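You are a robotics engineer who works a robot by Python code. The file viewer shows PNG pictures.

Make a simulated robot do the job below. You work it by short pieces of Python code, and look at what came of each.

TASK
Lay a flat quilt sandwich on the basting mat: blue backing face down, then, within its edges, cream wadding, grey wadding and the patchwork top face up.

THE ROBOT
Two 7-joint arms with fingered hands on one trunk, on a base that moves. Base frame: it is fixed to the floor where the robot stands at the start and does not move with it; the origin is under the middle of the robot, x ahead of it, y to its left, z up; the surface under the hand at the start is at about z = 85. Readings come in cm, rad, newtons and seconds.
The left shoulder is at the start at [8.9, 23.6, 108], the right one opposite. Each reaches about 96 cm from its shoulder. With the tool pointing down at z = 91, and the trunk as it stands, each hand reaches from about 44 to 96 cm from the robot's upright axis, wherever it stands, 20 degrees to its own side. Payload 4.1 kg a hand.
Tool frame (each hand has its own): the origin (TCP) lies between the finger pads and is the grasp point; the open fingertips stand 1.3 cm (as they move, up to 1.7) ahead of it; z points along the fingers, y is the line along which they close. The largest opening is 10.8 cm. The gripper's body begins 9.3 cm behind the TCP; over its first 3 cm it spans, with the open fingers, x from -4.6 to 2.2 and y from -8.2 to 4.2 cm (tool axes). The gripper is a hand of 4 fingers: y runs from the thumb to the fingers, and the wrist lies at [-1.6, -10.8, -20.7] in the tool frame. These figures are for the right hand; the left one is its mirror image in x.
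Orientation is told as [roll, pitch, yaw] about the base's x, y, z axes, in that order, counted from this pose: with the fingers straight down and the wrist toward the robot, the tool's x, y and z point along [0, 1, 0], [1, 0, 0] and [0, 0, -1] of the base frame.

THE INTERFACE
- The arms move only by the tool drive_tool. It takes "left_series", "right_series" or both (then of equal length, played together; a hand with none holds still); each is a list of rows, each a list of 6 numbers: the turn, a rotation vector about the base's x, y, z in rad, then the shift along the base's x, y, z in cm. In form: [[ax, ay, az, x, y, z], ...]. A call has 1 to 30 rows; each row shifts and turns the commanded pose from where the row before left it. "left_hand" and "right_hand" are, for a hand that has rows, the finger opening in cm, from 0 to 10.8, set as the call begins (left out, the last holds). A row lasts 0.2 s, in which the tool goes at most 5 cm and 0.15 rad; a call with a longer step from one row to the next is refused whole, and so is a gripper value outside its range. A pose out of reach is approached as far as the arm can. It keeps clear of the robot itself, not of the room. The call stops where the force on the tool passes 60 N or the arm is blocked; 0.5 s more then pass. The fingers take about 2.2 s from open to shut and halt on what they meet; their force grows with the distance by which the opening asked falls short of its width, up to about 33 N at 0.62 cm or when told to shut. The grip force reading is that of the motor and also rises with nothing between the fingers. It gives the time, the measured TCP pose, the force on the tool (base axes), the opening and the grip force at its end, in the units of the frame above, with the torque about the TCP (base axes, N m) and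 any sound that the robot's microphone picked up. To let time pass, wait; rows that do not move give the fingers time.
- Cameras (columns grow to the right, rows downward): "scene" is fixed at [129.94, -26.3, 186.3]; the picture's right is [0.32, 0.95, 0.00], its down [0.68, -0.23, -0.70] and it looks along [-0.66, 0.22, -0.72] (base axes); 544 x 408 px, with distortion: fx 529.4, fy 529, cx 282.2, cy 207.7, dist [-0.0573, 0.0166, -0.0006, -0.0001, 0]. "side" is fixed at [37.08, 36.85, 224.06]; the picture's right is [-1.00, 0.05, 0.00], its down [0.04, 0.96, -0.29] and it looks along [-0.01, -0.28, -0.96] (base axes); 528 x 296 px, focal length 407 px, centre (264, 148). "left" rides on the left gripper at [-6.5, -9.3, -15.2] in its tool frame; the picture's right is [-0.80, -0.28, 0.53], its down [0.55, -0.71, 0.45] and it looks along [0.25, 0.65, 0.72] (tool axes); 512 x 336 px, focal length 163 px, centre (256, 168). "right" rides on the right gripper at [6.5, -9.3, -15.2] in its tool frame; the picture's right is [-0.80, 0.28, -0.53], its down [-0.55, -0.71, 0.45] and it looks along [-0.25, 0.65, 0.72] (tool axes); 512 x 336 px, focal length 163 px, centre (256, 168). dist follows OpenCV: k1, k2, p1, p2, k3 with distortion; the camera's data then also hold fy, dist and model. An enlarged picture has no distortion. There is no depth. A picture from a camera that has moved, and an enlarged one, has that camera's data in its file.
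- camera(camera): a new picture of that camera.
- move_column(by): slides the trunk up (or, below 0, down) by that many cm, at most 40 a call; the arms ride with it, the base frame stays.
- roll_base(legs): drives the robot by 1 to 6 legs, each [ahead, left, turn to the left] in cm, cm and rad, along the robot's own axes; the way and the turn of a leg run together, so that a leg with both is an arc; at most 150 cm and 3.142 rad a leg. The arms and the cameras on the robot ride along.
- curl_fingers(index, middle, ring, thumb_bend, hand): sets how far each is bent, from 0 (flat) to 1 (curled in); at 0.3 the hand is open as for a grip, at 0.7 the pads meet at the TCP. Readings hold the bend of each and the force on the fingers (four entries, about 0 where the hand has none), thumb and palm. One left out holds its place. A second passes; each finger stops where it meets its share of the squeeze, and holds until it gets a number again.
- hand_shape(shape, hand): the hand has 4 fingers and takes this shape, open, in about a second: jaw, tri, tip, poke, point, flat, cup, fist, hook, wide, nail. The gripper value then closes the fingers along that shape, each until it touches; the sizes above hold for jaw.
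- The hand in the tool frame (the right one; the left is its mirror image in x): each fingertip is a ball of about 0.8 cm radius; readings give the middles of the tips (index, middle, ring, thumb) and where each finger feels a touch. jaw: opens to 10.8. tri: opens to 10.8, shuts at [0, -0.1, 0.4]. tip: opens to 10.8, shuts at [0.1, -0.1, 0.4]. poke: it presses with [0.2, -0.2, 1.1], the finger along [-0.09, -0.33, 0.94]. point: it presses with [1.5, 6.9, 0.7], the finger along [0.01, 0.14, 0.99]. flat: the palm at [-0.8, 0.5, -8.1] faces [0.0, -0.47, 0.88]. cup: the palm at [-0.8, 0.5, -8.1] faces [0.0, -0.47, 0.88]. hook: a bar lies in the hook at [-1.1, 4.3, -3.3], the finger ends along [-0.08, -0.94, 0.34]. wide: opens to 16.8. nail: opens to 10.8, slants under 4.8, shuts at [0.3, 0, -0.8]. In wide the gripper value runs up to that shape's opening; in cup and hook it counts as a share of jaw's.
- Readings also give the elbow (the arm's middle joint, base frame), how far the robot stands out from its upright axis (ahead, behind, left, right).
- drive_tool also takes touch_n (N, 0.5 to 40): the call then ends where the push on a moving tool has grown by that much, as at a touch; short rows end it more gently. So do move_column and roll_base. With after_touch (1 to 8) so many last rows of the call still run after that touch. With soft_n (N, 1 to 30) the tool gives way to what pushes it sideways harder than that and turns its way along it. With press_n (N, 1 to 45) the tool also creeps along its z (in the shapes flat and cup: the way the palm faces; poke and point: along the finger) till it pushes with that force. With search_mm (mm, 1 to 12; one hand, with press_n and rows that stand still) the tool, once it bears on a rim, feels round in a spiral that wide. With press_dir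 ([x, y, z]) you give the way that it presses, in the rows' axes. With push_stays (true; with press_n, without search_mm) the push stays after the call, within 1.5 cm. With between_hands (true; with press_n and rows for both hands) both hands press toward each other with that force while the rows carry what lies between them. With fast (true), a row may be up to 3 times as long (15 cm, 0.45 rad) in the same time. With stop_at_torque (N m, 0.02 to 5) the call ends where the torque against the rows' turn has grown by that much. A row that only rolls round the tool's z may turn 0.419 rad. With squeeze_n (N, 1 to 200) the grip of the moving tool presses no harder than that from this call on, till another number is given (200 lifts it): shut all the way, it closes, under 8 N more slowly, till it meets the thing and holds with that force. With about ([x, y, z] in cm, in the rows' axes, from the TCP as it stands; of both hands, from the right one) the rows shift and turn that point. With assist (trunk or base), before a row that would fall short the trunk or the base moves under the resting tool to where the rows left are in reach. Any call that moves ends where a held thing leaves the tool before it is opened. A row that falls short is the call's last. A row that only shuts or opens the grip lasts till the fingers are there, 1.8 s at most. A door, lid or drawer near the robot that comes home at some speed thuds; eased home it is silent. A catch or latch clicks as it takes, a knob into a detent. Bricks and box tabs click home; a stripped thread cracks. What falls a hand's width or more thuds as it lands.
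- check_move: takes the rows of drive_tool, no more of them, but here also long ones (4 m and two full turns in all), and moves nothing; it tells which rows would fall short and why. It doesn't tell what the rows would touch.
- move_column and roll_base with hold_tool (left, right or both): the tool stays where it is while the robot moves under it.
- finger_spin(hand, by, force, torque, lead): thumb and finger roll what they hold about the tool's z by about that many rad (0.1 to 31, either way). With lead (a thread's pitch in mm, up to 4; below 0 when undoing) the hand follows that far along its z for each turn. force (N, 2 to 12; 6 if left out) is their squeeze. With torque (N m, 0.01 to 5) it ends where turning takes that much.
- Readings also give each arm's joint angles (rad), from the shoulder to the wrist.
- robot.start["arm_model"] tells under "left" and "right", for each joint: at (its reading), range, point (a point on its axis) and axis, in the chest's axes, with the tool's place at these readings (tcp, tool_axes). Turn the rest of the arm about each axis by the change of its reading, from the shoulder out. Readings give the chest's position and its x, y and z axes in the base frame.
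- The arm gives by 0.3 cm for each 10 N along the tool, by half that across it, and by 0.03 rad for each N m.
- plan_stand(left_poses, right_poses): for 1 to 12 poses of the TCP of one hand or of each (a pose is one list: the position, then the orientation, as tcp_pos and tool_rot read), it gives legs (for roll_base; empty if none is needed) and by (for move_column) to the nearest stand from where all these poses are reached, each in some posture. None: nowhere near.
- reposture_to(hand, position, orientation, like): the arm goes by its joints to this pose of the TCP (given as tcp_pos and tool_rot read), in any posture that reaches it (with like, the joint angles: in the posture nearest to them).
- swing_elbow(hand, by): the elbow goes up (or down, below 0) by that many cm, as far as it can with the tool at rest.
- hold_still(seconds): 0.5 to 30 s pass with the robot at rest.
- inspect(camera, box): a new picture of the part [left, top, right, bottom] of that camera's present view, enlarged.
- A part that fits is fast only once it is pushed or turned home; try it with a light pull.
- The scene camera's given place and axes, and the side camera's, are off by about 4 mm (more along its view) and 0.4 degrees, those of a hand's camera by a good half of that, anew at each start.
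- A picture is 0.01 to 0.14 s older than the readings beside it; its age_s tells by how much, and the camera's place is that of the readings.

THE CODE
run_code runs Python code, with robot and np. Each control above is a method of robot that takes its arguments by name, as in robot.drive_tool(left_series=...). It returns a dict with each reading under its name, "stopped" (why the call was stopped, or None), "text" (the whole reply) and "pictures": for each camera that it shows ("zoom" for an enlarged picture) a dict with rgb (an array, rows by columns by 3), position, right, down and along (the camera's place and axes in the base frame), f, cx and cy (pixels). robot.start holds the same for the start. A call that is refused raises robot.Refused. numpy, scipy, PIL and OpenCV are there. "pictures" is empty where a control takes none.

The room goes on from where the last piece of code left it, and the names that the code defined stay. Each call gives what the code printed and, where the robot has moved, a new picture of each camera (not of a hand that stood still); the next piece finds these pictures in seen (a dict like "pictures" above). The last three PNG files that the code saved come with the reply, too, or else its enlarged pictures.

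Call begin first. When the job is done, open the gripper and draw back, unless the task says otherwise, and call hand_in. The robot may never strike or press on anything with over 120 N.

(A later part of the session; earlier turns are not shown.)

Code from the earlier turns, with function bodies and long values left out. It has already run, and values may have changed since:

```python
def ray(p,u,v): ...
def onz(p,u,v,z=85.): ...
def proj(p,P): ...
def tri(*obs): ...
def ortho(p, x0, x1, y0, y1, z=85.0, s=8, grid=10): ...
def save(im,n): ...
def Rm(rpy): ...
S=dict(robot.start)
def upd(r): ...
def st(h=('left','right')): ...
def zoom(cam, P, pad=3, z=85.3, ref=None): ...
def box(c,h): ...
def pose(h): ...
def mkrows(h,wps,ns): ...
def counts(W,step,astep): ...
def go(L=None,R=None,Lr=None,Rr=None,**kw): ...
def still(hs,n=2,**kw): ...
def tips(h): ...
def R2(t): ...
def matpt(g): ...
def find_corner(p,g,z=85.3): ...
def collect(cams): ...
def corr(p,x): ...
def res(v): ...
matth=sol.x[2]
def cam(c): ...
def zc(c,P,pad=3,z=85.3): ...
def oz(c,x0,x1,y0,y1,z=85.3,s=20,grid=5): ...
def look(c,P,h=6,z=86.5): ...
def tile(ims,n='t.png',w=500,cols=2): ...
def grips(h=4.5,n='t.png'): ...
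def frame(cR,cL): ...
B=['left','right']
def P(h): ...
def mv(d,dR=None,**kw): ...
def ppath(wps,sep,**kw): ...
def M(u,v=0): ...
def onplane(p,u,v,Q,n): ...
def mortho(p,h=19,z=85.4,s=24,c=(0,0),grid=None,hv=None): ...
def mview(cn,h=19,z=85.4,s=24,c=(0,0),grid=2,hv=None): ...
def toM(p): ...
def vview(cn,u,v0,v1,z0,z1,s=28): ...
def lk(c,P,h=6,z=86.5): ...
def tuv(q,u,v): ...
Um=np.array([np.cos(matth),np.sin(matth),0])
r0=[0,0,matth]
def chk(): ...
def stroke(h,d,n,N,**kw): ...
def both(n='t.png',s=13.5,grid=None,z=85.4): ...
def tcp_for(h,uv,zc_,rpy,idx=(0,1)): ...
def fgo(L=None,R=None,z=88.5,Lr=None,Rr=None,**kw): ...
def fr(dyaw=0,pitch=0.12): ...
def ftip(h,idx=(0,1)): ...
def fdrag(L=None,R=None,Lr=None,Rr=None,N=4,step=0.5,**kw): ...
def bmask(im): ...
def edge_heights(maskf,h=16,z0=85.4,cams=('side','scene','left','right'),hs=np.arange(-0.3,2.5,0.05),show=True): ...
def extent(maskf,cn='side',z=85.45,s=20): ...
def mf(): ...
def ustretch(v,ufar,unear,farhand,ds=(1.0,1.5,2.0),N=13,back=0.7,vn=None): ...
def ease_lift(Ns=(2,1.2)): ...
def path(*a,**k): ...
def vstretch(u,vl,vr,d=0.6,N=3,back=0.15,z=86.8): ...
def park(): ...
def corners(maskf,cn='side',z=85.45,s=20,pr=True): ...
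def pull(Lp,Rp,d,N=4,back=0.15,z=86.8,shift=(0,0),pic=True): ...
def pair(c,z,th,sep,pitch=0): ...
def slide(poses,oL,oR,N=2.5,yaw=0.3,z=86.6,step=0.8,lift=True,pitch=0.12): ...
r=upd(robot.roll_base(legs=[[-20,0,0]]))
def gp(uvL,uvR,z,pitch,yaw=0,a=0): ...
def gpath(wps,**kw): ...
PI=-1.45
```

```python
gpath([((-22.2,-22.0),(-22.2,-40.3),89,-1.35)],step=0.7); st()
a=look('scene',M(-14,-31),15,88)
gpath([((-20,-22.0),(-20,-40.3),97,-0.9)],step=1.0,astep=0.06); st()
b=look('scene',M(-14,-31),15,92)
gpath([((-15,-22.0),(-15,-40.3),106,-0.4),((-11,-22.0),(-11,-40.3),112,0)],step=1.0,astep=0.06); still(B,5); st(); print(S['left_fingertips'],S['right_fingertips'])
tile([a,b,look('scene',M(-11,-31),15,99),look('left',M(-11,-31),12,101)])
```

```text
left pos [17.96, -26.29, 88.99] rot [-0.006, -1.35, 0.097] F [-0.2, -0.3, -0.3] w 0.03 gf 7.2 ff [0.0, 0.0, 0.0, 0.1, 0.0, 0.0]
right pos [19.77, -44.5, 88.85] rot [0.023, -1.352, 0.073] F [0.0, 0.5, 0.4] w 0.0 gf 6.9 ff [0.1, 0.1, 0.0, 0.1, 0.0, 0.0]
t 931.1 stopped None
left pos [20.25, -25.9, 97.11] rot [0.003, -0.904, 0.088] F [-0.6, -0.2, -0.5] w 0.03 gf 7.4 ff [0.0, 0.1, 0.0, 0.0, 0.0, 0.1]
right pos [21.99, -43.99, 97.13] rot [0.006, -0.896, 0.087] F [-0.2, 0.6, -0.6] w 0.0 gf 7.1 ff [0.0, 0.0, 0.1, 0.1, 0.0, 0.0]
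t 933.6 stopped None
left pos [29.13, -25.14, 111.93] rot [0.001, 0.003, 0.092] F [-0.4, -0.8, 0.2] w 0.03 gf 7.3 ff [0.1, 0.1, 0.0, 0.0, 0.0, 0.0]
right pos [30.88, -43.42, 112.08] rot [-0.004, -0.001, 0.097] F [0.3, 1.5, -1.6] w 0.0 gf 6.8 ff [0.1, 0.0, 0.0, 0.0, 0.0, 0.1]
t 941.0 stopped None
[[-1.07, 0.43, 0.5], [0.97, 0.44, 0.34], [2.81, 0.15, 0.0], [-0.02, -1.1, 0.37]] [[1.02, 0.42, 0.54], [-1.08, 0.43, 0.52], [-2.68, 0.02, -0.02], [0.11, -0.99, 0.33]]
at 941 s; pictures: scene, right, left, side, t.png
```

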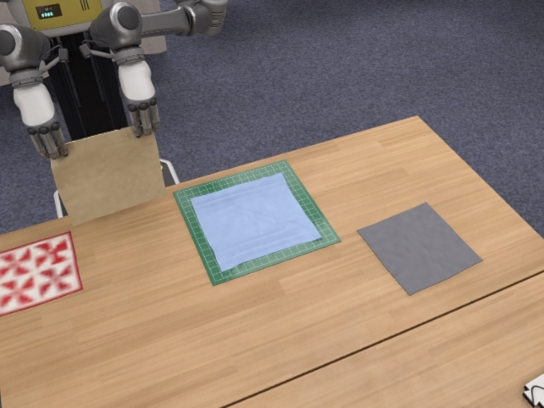

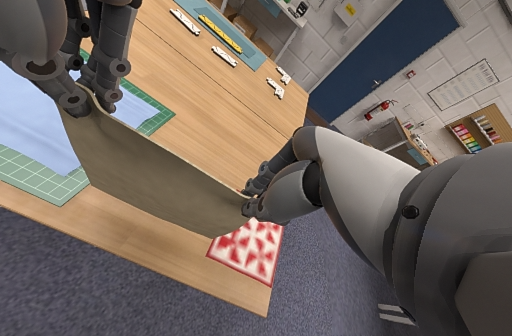

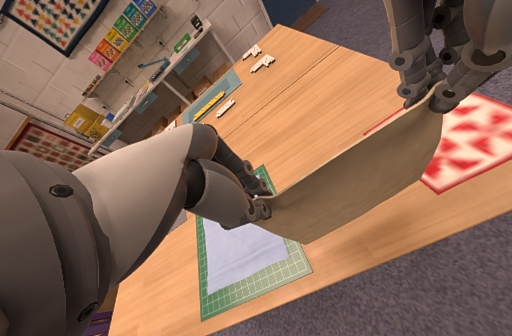

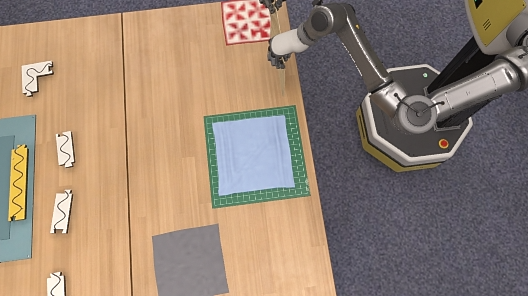

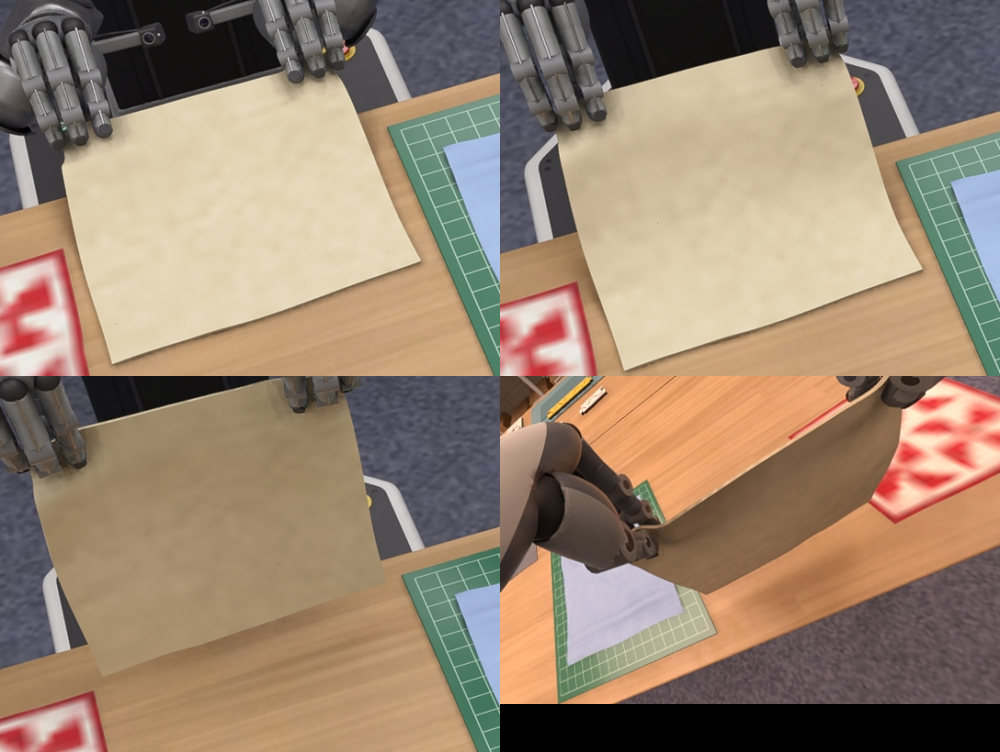

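```python
r=upd(robot.roll_base(legs=[[15,16,0]])); print(r['robot x, y, heading'],r['stopped']); st()
sep=18.3
def hp(u,v,z,pitch=0,a=0):
    e=np.array([-np.sin(a),np.cos(a)])*sep/2; c=np.array([u,v]); return (c+e,c-e,z,pitch,0,a)
def laypts(u0,v0,zs,L,a,pts):
    # u0,v0: middle of the far edge; zs: height of the surface
    return [hp(u0-d*np.cos(a),v0-d*np.sin(a),zs+h,p,a) for d,h,p in pts]
def prof(L): return [(0,L+0.2,0),(1.5,L-0.3,0),(3.6,L-1.0,0),(5.6,L-2.3,0),(7.3,L-4.2,0),(10.2,L-8.2,-0.05),(L-8.2,10,-0.15),(L-4.3,6,-0.35),(L-2.0,3.7,-0.5),(L-0.9,2.6,-0.6)]
Lc=22.2
W=laypts(13,-31,85.15,Lc,0,prof(Lc))
gpath([hp(13,-31,112)]+W,check=True)
gpath([hp(13,-31,110)],step=1.2); still(B,8)
ims=[look('scene',M(10,-31),13,93)]
gpath(W[:1],step=0.5); gpath(W[1:5],step=0.5,astep=0.04); ims.append(mview('scene',h=19,hv=16,c=(2,-31),z=85.3,s=15))
gpath(W[5:7],step=0.6,astep=0.04); ims.append(mview('scene',h=19,hv=16,c=(2,-31),z=85.3,s=15))
gpath(W[7:],step=0.5,astep=0.04); ims.append(mview('scene',h=19,hv=16,c=(2,-31),z=85.3,s=15)); st()
tile(ims,w=480)
```

```text
[-33.56, -22.54, 0.093] None
left pos [42.5, -7.57, 111.92] rot [0.001, 0.003, 0.097] F [1.0, -1.8, -0.1] w 0.03 gf 7.2 ff [0.0, 0.1, 0.0, 0.0, 0.0, 0.0]
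right pos [44.18, -25.93, 112.06] rot [-0.005, -0.003, 0.1] F [-1.0, 1.0, -0.7] w 0.0 gf 6.8 ff [0.0, 0.0, 0.0, 0.0, 0.1, 0.1]
t 943.3 stopped None
every row is in reach
left fingertips at the last pose, as now bent (base frame): [[32.7, -25.6, 87.6], [32.4, -23.6, 87.7], [31.8, -21.9, 87.9], [31.3, -24.7, 86.8]]
right fingertips at the last pose, as now bent (base frame): [[34.2, -41.8, 87.5], [34.3, -43.8, 87.5], [33.9, -45.6, 87.6], [33.1, -42.8, 86.9]]
left pos [31.68, -24.65, 87.88] rot [0.006, -0.597, 0.086] F [0.8, -1.2, 0.0] w 0.03 gf 7.3 ff [0.1, 0.1, 0.0, 0.0, 0.0, 0.1]
right pos [33.63, -43.02, 87.69] rot [-0.008, -0.6, 0.094] F [0.2, 1.4, -0.6] w 0.0 gf 7.0 ff [0.0, 0.0, 0.0, 0.0, 0.0, 0.0]
t 967.6 stopped None
at 968 s; pictures: scene, right, left, side, t.png
```

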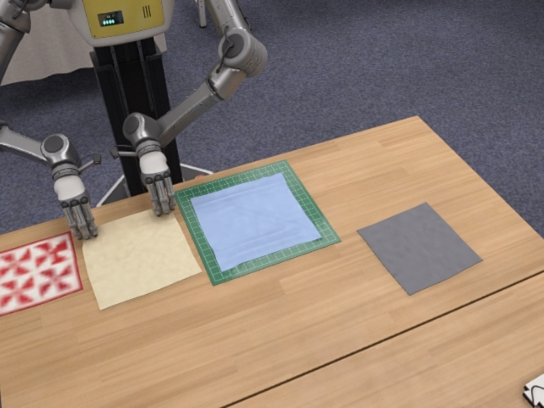

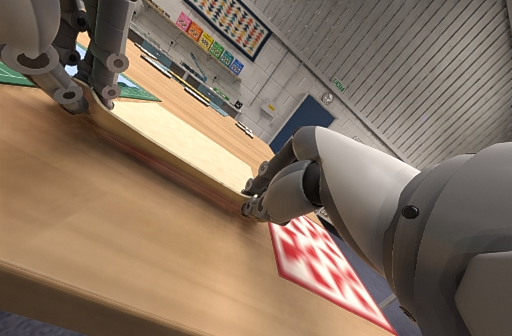

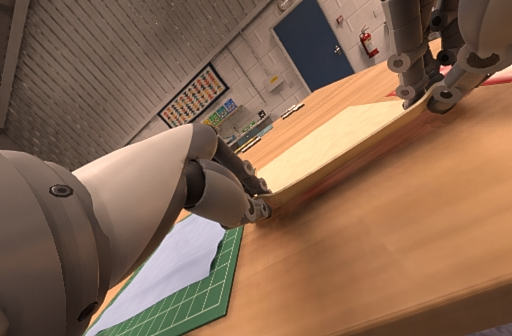

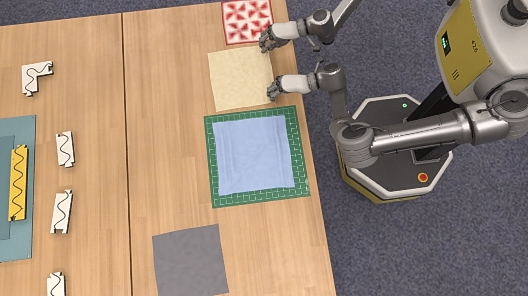

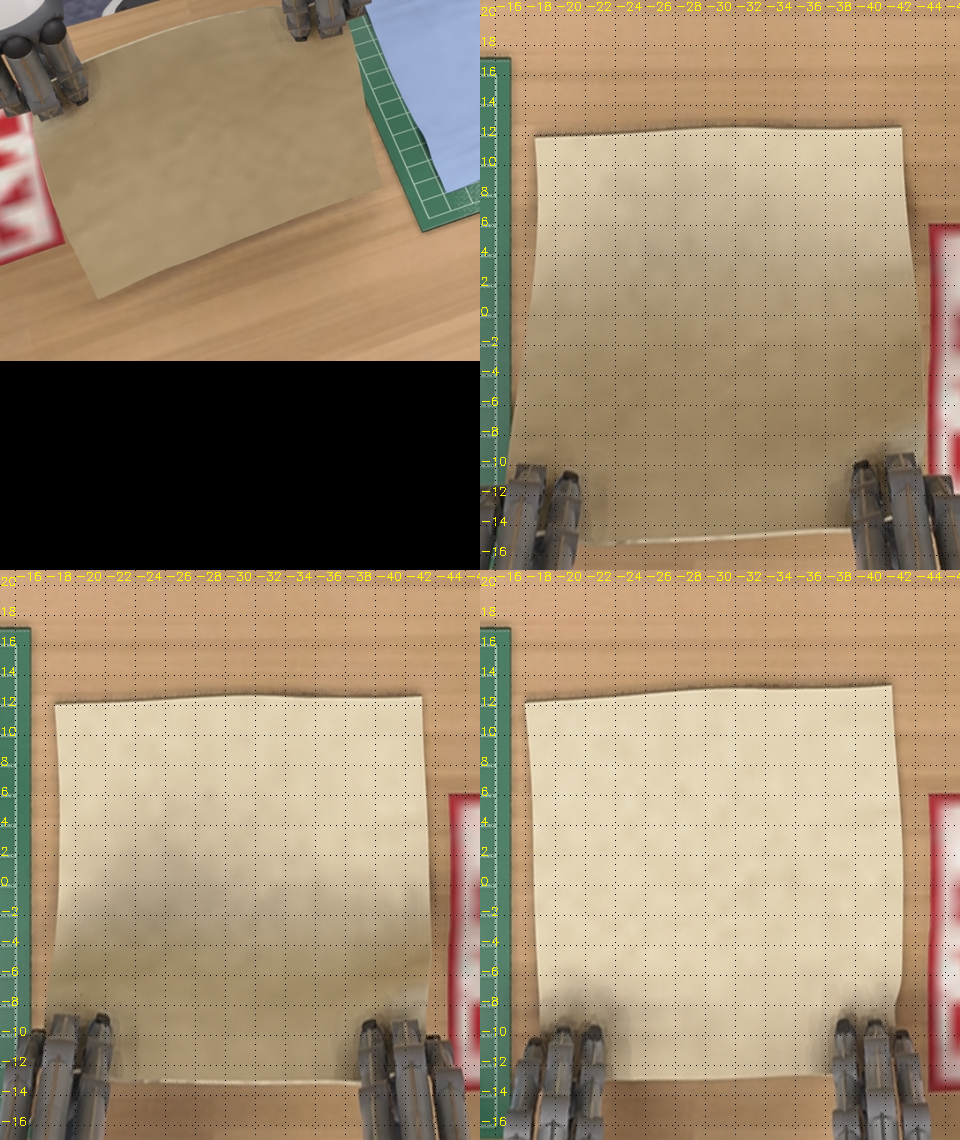

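```python
def prof(L): return [(0,L+0.2,0),(1.5,L-0.3,0),(3.6,L-1.0,0),(5.6,L-2.3,0),(7.3,L-4.2,0),(10.2,L-8.2,-0.05),(L-8.1,10,-0.15),(L-3.8,6,-0.35),(L-1.3,3.7,-0.5),(L-0.2,2.6,-0.6)]
gpath(W[::-1][1:7]+[hp(11,-31,112)],step=1.0,astep=0.06)
aC=np.radians(-1.9)
W=laypts(13.4,-0.9,85.55,Lc,aC,prof(Lc))
gpath([hp(13.4,-0.9,111,0,aC)]+W,check=True)
gpath([hp(13.4,-0.9,111,0,aC)],step=1.3); still(B,10)
gpath(W[:1],step=0.5); gpath(W[1:5],step=0.5,astep=0.04); gpath(W[5:6],step=0.6,astep=0.04)
save(mview('scene',h=7,hv=17,c=(10,0),z=85.65,s=30,grid=1),'a.png'); st()
```

```text
every row is in reach
left fingertips at the last pose, as now bent (base frame): [[29.7, 4.9, 88.0], [29.5, 6.9, 88.1], [28.9, 8.7, 88.2], [28.3, 5.9, 87.2]]
right fingertips at the last pose, as now bent (base frame): [[30.7, -11.2, 87.9], [30.8, -13.2, 87.9], [30.3, -15.0, 88.0], [29.6, -12.2, 87.3]]
left pos [40.82, 6.62, 99.39] rot [0.002, -0.041, 0.056] F [0.1, -1.7, -0.4] w 0.03 gf 7.2 ff [0.0, 0.0, 0.0, 0.0, 0.0, 0.0]
right pos [41.99, -11.69, 99.58] rot [0.004, -0.043, 0.06] F [-0.7, 0.8, -0.3] w 0.0 gf 6.9 ff [0.0, 0.0, 0.0, 0.0, 0.1, 0.0]
t 995.0 stopped None
at 995 s; pictures: scene, right, left, side, a.png
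```

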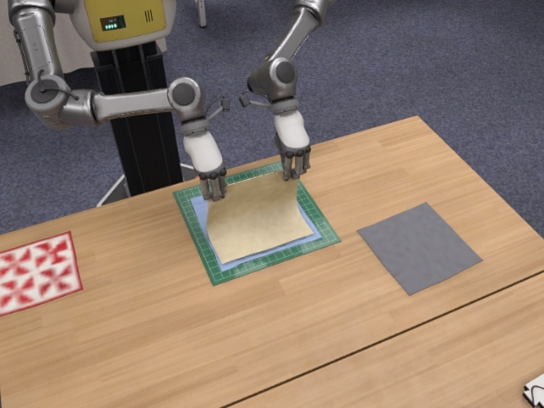

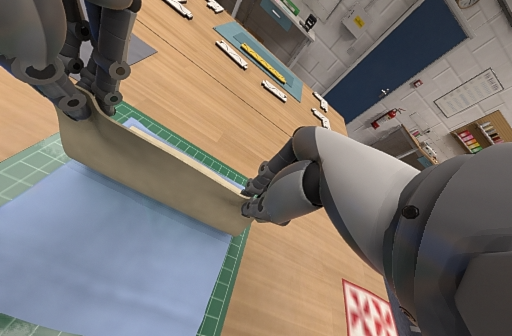

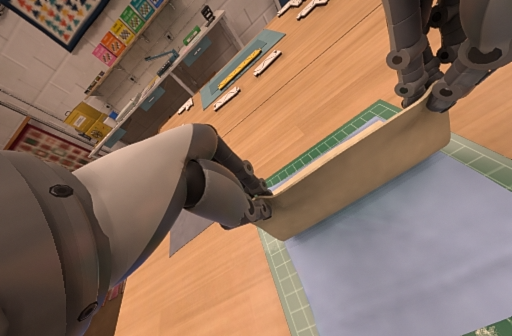

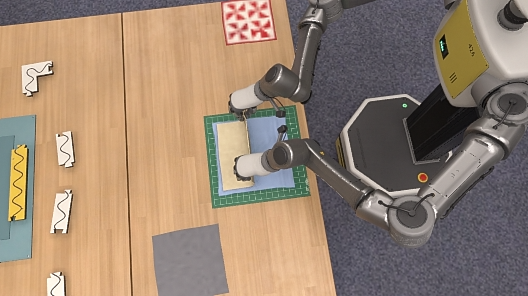

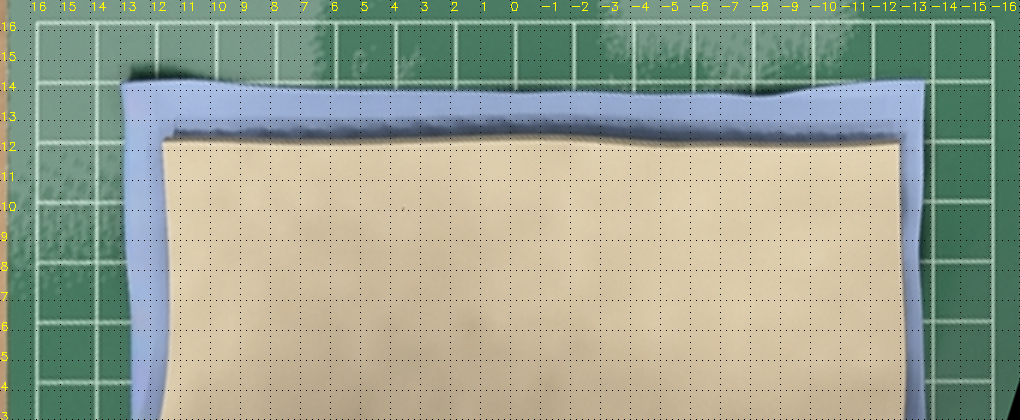

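```python
save(np.vstack([mview('side',h=7,hv=17,c=(10,0),z=85.9,s=30,grid=1),mview('scene',h=7,hv=17,c=(10,0),z=86.1,s=30,grid=1)]),'a.png')
```

```text
at 995 s; pictures: a.png
```

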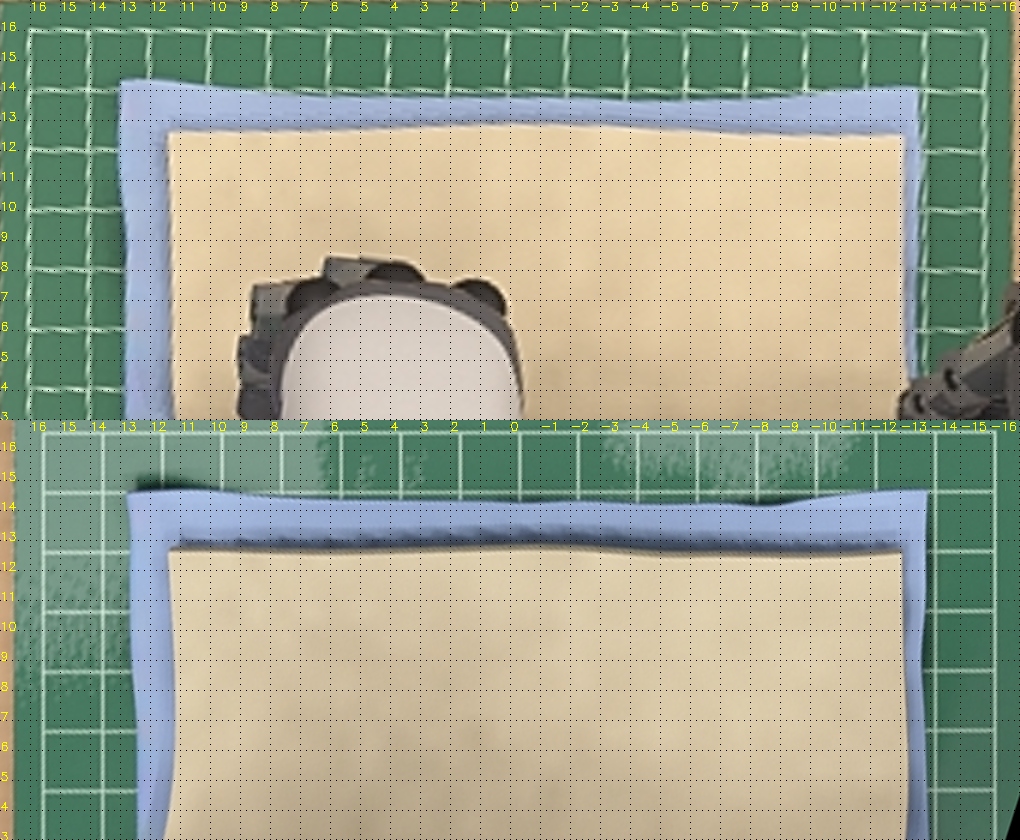

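```python
gpath([W[4],W[3],W[2],hp(11.5,-0.8,110.5,0,aC)],step=0.7,astep=0.05)
aC=np.radians(-2.1)
W=laypts(13.4,-0.6,85.55,Lc,aC,prof(Lc))
gpath([hp(13.4,-0.6,110,0,aC)],step=0.4); still(B,12)
gpath(W[:1],step=0.5); gpath(W[1:5],step=0.5,astep=0.04); gpath(W[5:7],step=0.6,astep=0.04)
a=mview('side',h=17,hv=17,c=(0,0),z=85.9,s=20,grid=1)
gpath(W[7:],step=0.4,astep=0.04); st()
save(np.hstack([a,mview('side',h=17,hv=17,c=(0,0),z=85.9,s=20,grid=1)]),'a.png')
tile([look('left',M(-9,8),6,86.5),look('right',M(-9,-9),6,86.5)],w=512)
```

```text
left pos [28.98, 6.13, 88.1] rot [-0.001, -0.603, 0.058] F [-0.1, -1.1, -0.9] w 0.03 gf 7.1 ff [0.0, 0.1, 0.0, 0.1, 0.0, 0.1]
right pos [29.91, -12.08, 88.12] rot [0.005, -0.603, 0.046] F [-0.6, 1.0, 0.1] w 0.0 gf 6.5 ff [0.0, 0.0, 0.0, 0.0, 0.0, 0.1]
t 1022.4 stopped None
at 1022 s; pictures: scene, right, left, side, a.png, t.png
```

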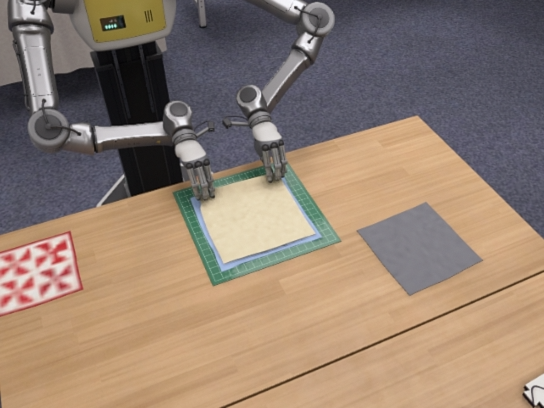

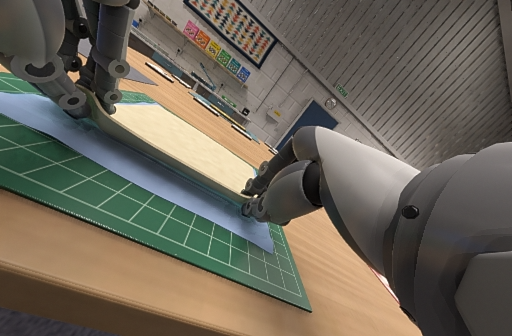

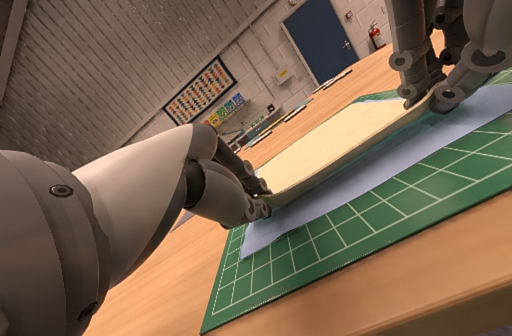

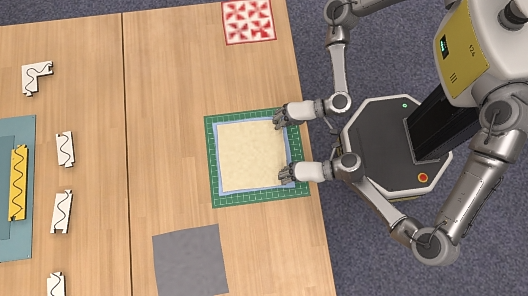

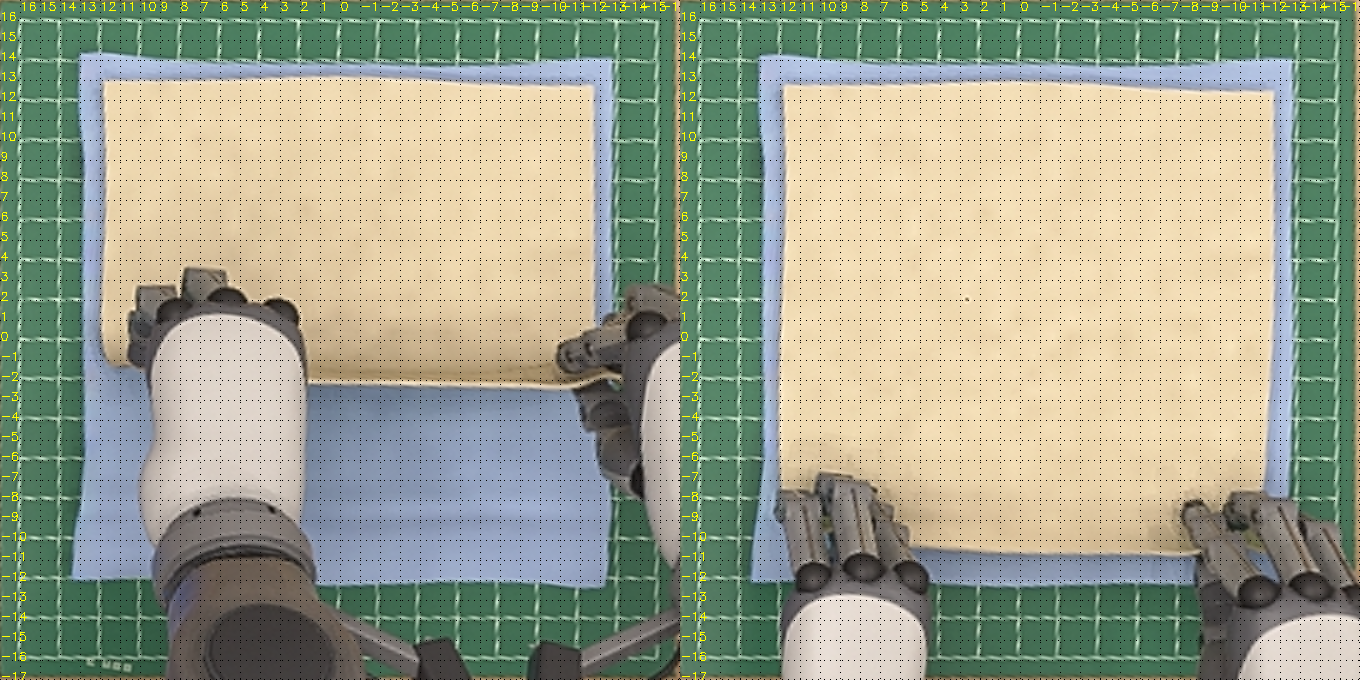

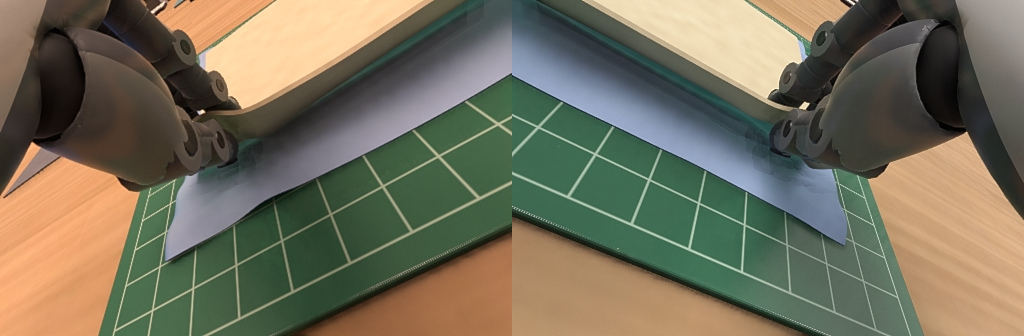

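```python
def release():
    gL,gR=P('left'),P('right')
    go(L=gL+[0,0,0.3],R=gR+[0,0,0.3],left_hand=1.0,right_hand=1.0); still(B,2)
    for h in B: upd(robot.curl_fingers(index=0.48,middle=0.48,ring=0.48,hand=h))
    st(); print(tips('left'),tips('right'))
    ims=[look('left',P('left'),6,86.5),look('right',P('right'),6,86.5)]
    mv(-4.0*Um+[0,0,0.3],step=0.3); st()
    ims+=[look('left',P('left')+3*Um,6,86.5),look('right',P('right')+3*Um,6,86.5)]
    tile(ims)
release()
```

```text
left pos [29.07, 6.18, 88.37] rot [-0.003, -0.603, 0.058] F [0.0, 0.5, -0.4] w 3.62 gf 0.1 ff [0.0, 0.0, 0.1, 0.0, 0.0, 0.0]
right pos [30.03, -12.08, 88.53] rot [0.004, -0.604, 0.047] F [-0.7, -1.5, -0.2] w 1.98 gf 0.1 ff [0.0, 0.0, 0.0, 0.0, 0.1, 0.0]
t 1026.3 stopped None
[[32.42  5.53 89.99]
 [31.91  7.36 89.94]
 [31.94  9.12 90.51]
 [28.12  6.09 87.27]] [[ 31.96 -11.25  89.38]
 [ 31.97 -12.92  89.33]
 [ 31.96 -14.69  89.68]
 [ 29.1  -12.12  87.52]]
left pos [25.16, 6.04, 88.55] rot [-0.003, -0.603, 0.058] F [0.1, 0.5, 0.0] w 3.67 gf 0.1 ff [0.1, 0.0, 0.0, 0.0, 0.0, 0.0]
right pos [26.06, -12.45, 88.78] rot [0.006, -0.605, 0.047] F [-0.7, 0.6, 0.0] w 3.63 gf 0.1 ff [0.0, 0.0, 0.0, 0.0, 0.0, 0.1]
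t 1029.6 stopped None
at 1030 s; pictures: scene, right, left, side, t.png
```

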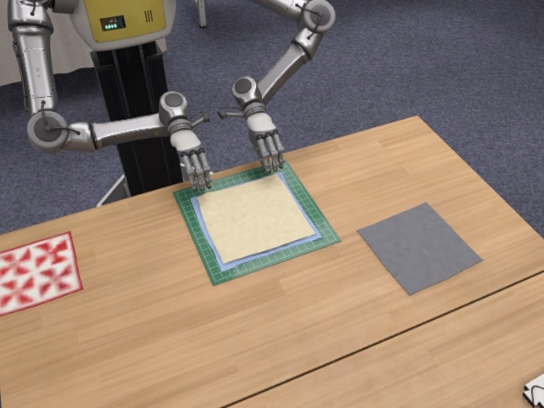

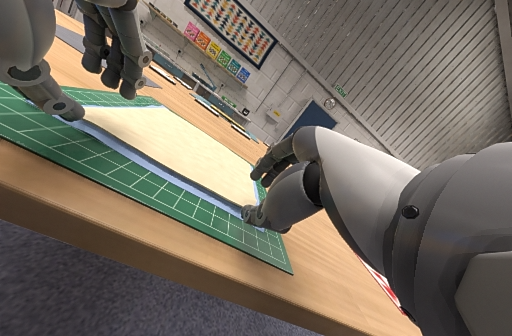

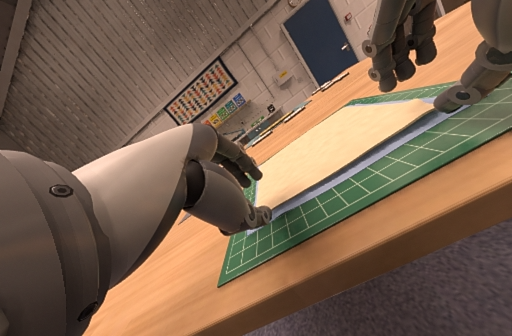

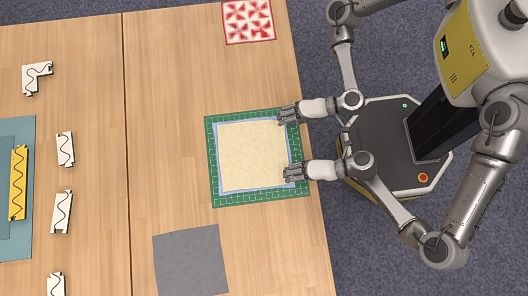

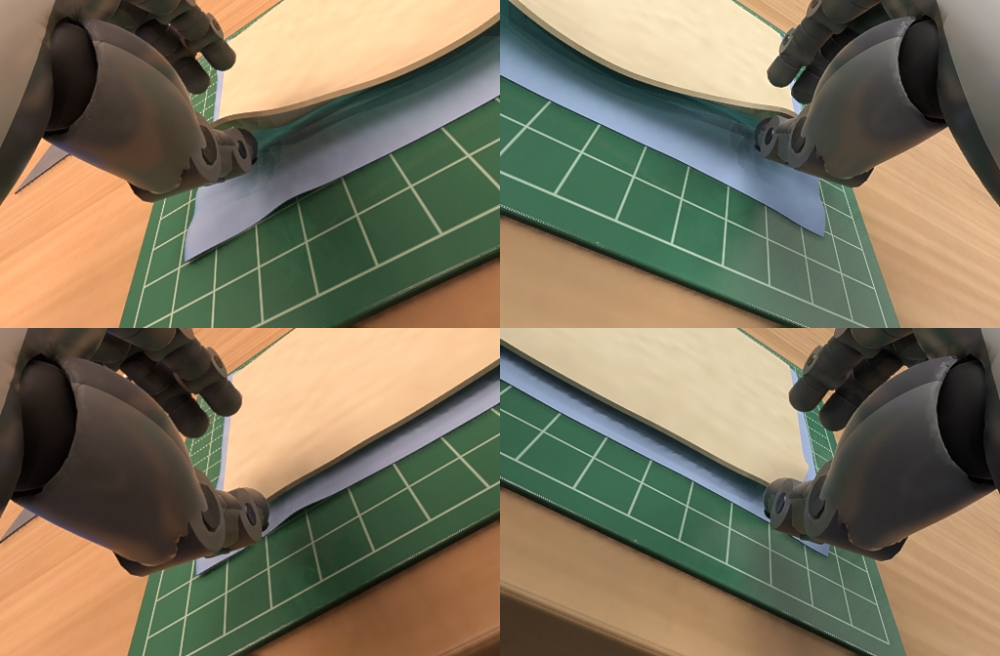

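```python
mv(-4.0*Um+[0,0,1.0],step=0.8)
low=[look('left',M(-10,0),14,86),look('right',M(-10,0),14,86)]
mv(np.array([-3,0,10]),step=2)
for h in B: upd(robot.hand_shape(shape='jaw',hand=h))
go(L=[*M(-8,22),106],R=[*M(-8,-25),106],Lr=r0,Rr=r0,left_hand=8,right_hand=8)
both('a.png',s=18,z=85.8); tile(low,w=512)
def cmask(im):
    im=im.astype(int); return (im[...,0]>im[...,2]+25)&(im[...,1]>170)&(im[...,2]>145)
extent(bmask); 
save(np.hstack([mview('scene',h=16,hv=16,c=(25,35),z=85.3,s=20),mview('side',h=16,hv=16,c=(25,35),z=85.3,s=20)]),'b.png')
```

```text
area 696.33 {'v10': (14.1, -12.05, 26.15), 'v5': (13.8, -12.2, 26.0), 'v0': (13.8, -12.45, 26.25), 'v-5': (13.7, -12.3, 26.0), 'v-10': (13.85, -12.35, 26.2), 'u10': (12.85, -13.75, 26.6), 'u5': (12.8, -13.7, 26.5), 'u0': (12.75, -13.85, 26.6), 'u-5': (12.75, -13.7, 26.45), 'u-10': (13.25, -13.5, 26.75)}
at 1038 s; pictures: scene, right, left, side, a.png, t.png, b.png
```

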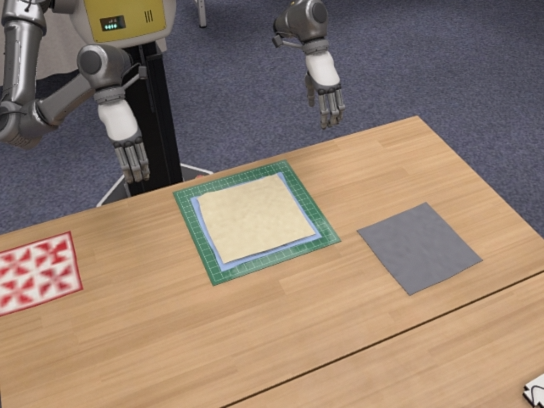

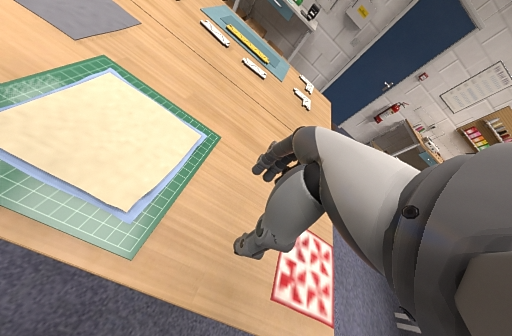

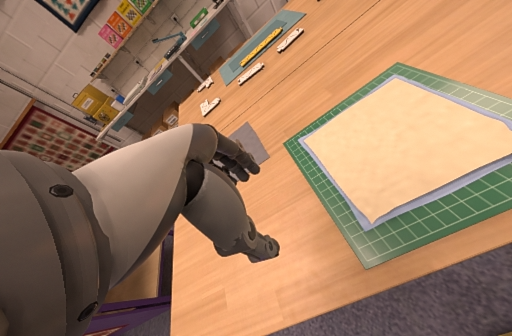

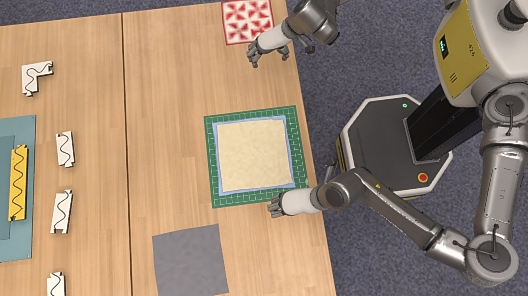

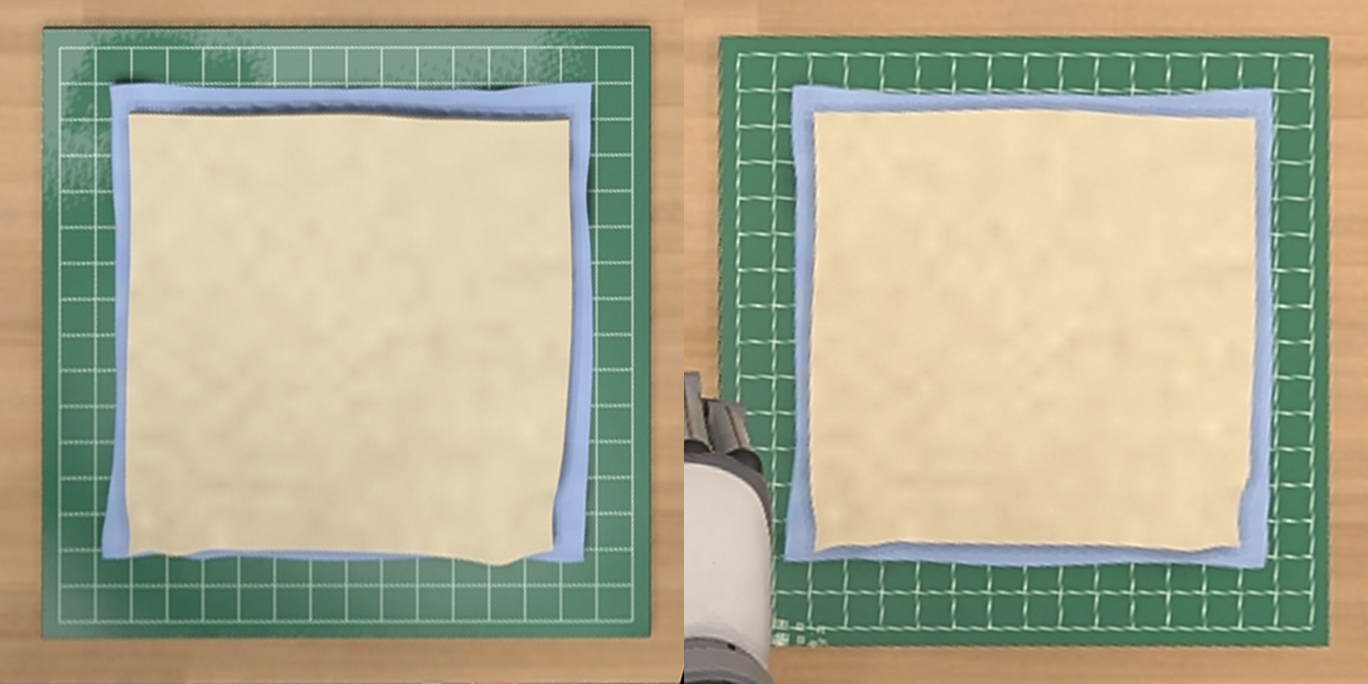

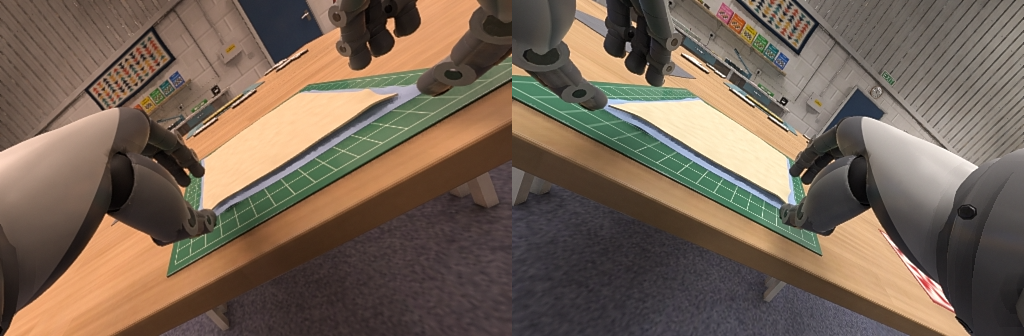

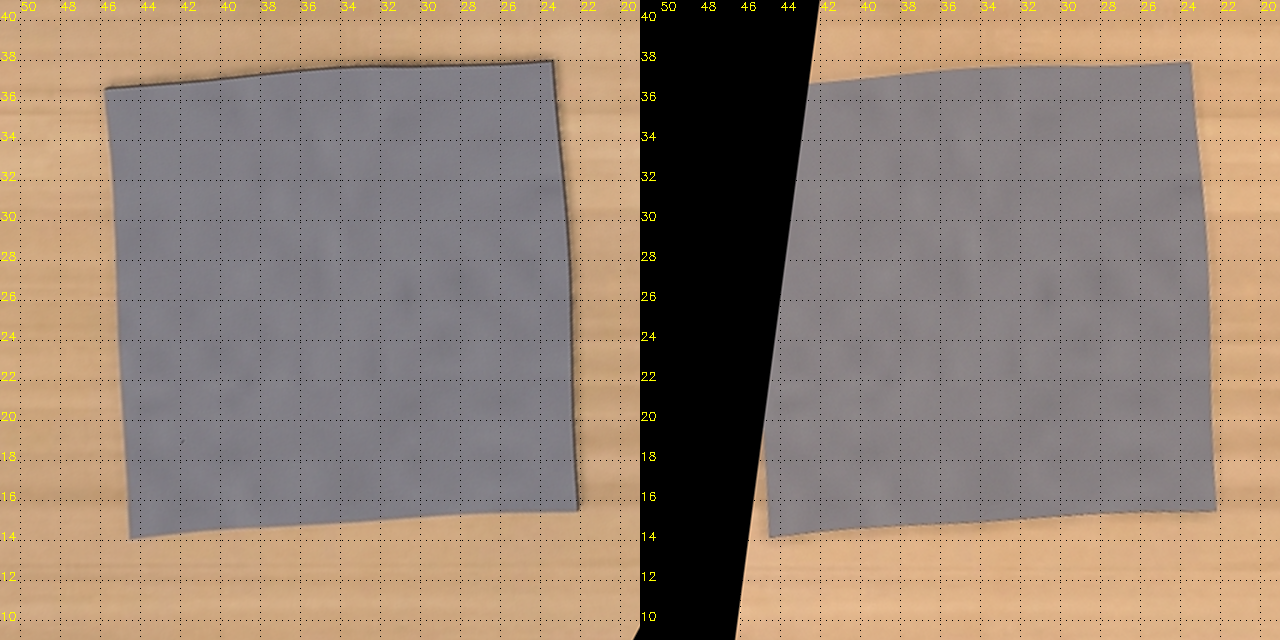

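```python
def pat(L_,R_,N=3,z=87.3,yaw=0.15,up=3.5):
    kw=dict(Lr=fr(-yaw),Rr=fr(yaw))
    fgo(L_,R_,z=z+up,**kw); fgo(L_,R_,z=z,step=0.6,**kw)
    hs=[h for h,t in zip(B,(L_,R_)) if t is not None]
    still(hs,12,press_n=N); mf()
    row=[0,0,0,0,0,0.12]; upd(robot.drive_tool(**{h+'_series':[row]*8 for h in hs}))
    fgo(L_,R_,z=z+up,step=1,**kw)
pat((-10.0,9.3),(-10.2,-9.0))
go(L=[*M(-8,22),106],R=[*M(-8,-25),106],Lr=r0,Rr=r0)
both('a.png',s=18,z=85.9)
```

```text
[('left', [0.21, -0.12, 1.06]), ('right', [0.04, -0.12, 0.59])] [-10.1    9.25  86.32] [-10.34  -9.06  86.42]
at 1051 s; pictures: scene, right, side, a.png
```

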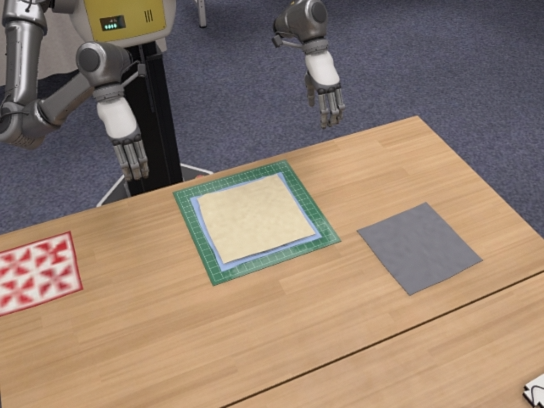

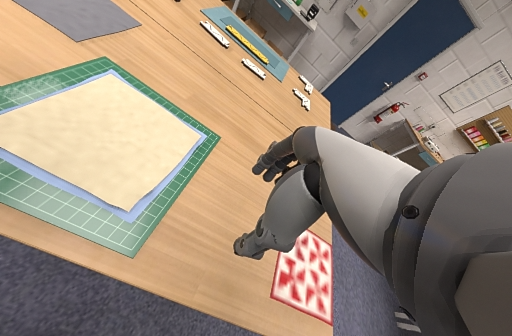

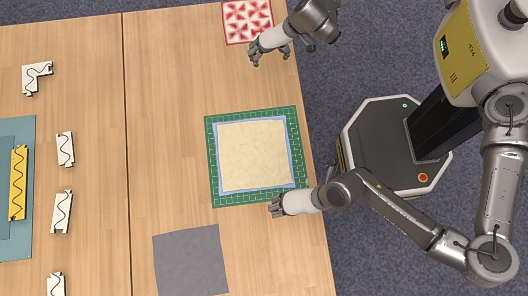

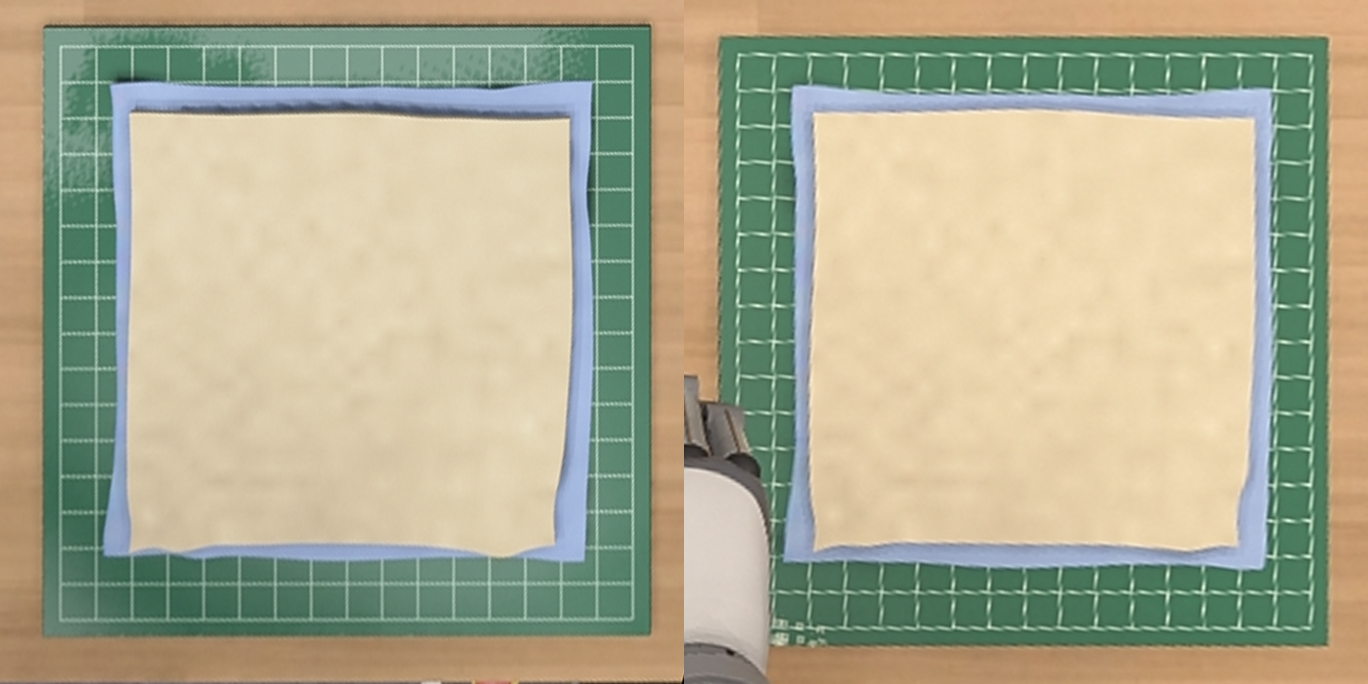

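```python
pl=cam('left')
for uv in [(172,296),(160,300),(150,305),(125,320)]: print(uv,onz(pl,*uv,0).round(0),onz(pl,*uv,90).round(0))
go(L=[*M(-10,40),112],Lr=[0,0,1.2])
pl=cam('left'); save(pl['rgb'],'a.png')
```

```text
(172, 296) [ 42. 181.   0.] [25. 55. 90.]
(160, 300) [ 43. 199.   0.] [25. 60. 90.]
(150, 305) [ 42. 214.   0.] [25. 64. 90.]
(125, 320) [ 37. 255.   0.] [24. 74. 90.]
at 1054 s; pictures: scene, left, side, a.png
```

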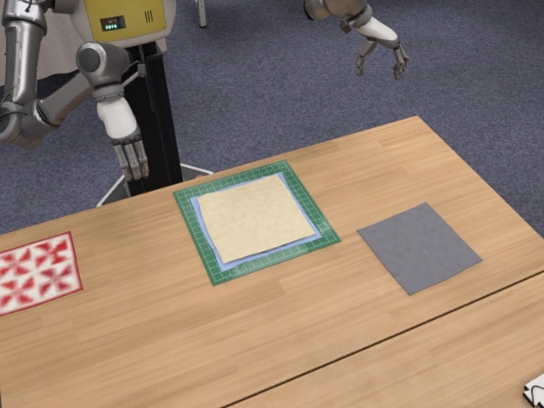

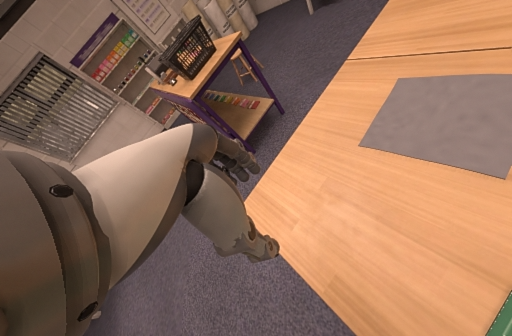

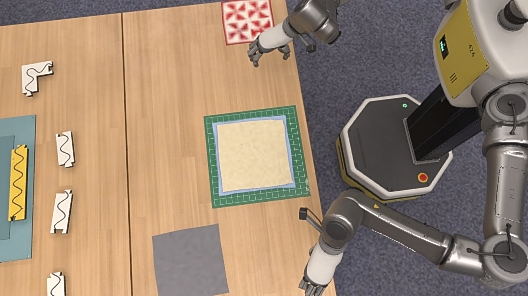

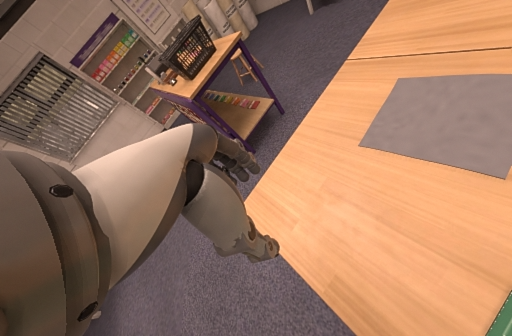

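```python
go(L=[*M(-8,1),110],R=[*M(-8,-28),110],Lr=r0,Rr=r0)
print(S['left_joint angles'],S['right_joint angles'],S['left_elbow'],S['right_elbow'])
def baseM(): return toM(S['robot x, y, heading'][:2])
def base_to(u,v):
    b=np.array(S['robot x, y, heading']); d=R2(b[2]).T@(M(u,v)-b[:2])
    r=upd(robot.roll_base(legs=[[float(d[0]),float(d[1]),0.0]])); print('base',baseM().round(1),r['robot x, y, heading'],r['stopped'])
base_to(-67,34)
def slidecheck(poses,oL,oR,yaw=0.3,z=86.3):
    Ls,Rs=[],[]
    for p in poses:
        c=np.array(p[:2]);a=p[2]
        Ls.append((tcp_for('left',c+R2(a)@np.array(oL),z,fr(a-yaw)),fr(a-yaw))); Rs.append((tcp_for('right',c+R2(a)@np.array(oR),z,fr(a+yaw)),fr(a+yaw)))
    path(L=Ls,R=Rs,check=True)
PS=[(26.0,33.95,np.radians(3.4)),(15,34,0),(0,34,0),(-12.6,34,0)]
slidecheck(PS,(-2.5,8),(-2.5,-8),yaw=0.25)
```

```text
[1.438, 1.045, -1.326, 2.119, 0.979, -1.351, 1.471] [1.005, 0.731, -0.7, 2.072, 0.75, -1.799, 1.136] [0.61, 27.6, 130.64] [10.1, -61.03, 114.04]
base [-67.5  34.3] [-32.23, 25.79, 0.09] None
every row is in reach
left fingertips at the last pose, as now bent (base frame): [[19.1, 37.3, 86.2], [19.4, 39.2, 86.2], [19.8, 41.0, 86.5], [10.0, 40.2, 87.4]]
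right fingertips at the last pose, as now bent (base frame): [[20.4, 23.1, 86.2], [21.0, 21.4, 86.3], [21.6, 19.7, 86.6], [11.9, 18.7, 87.5]]
at 1060 s; pictures: scene, right, left, side
```

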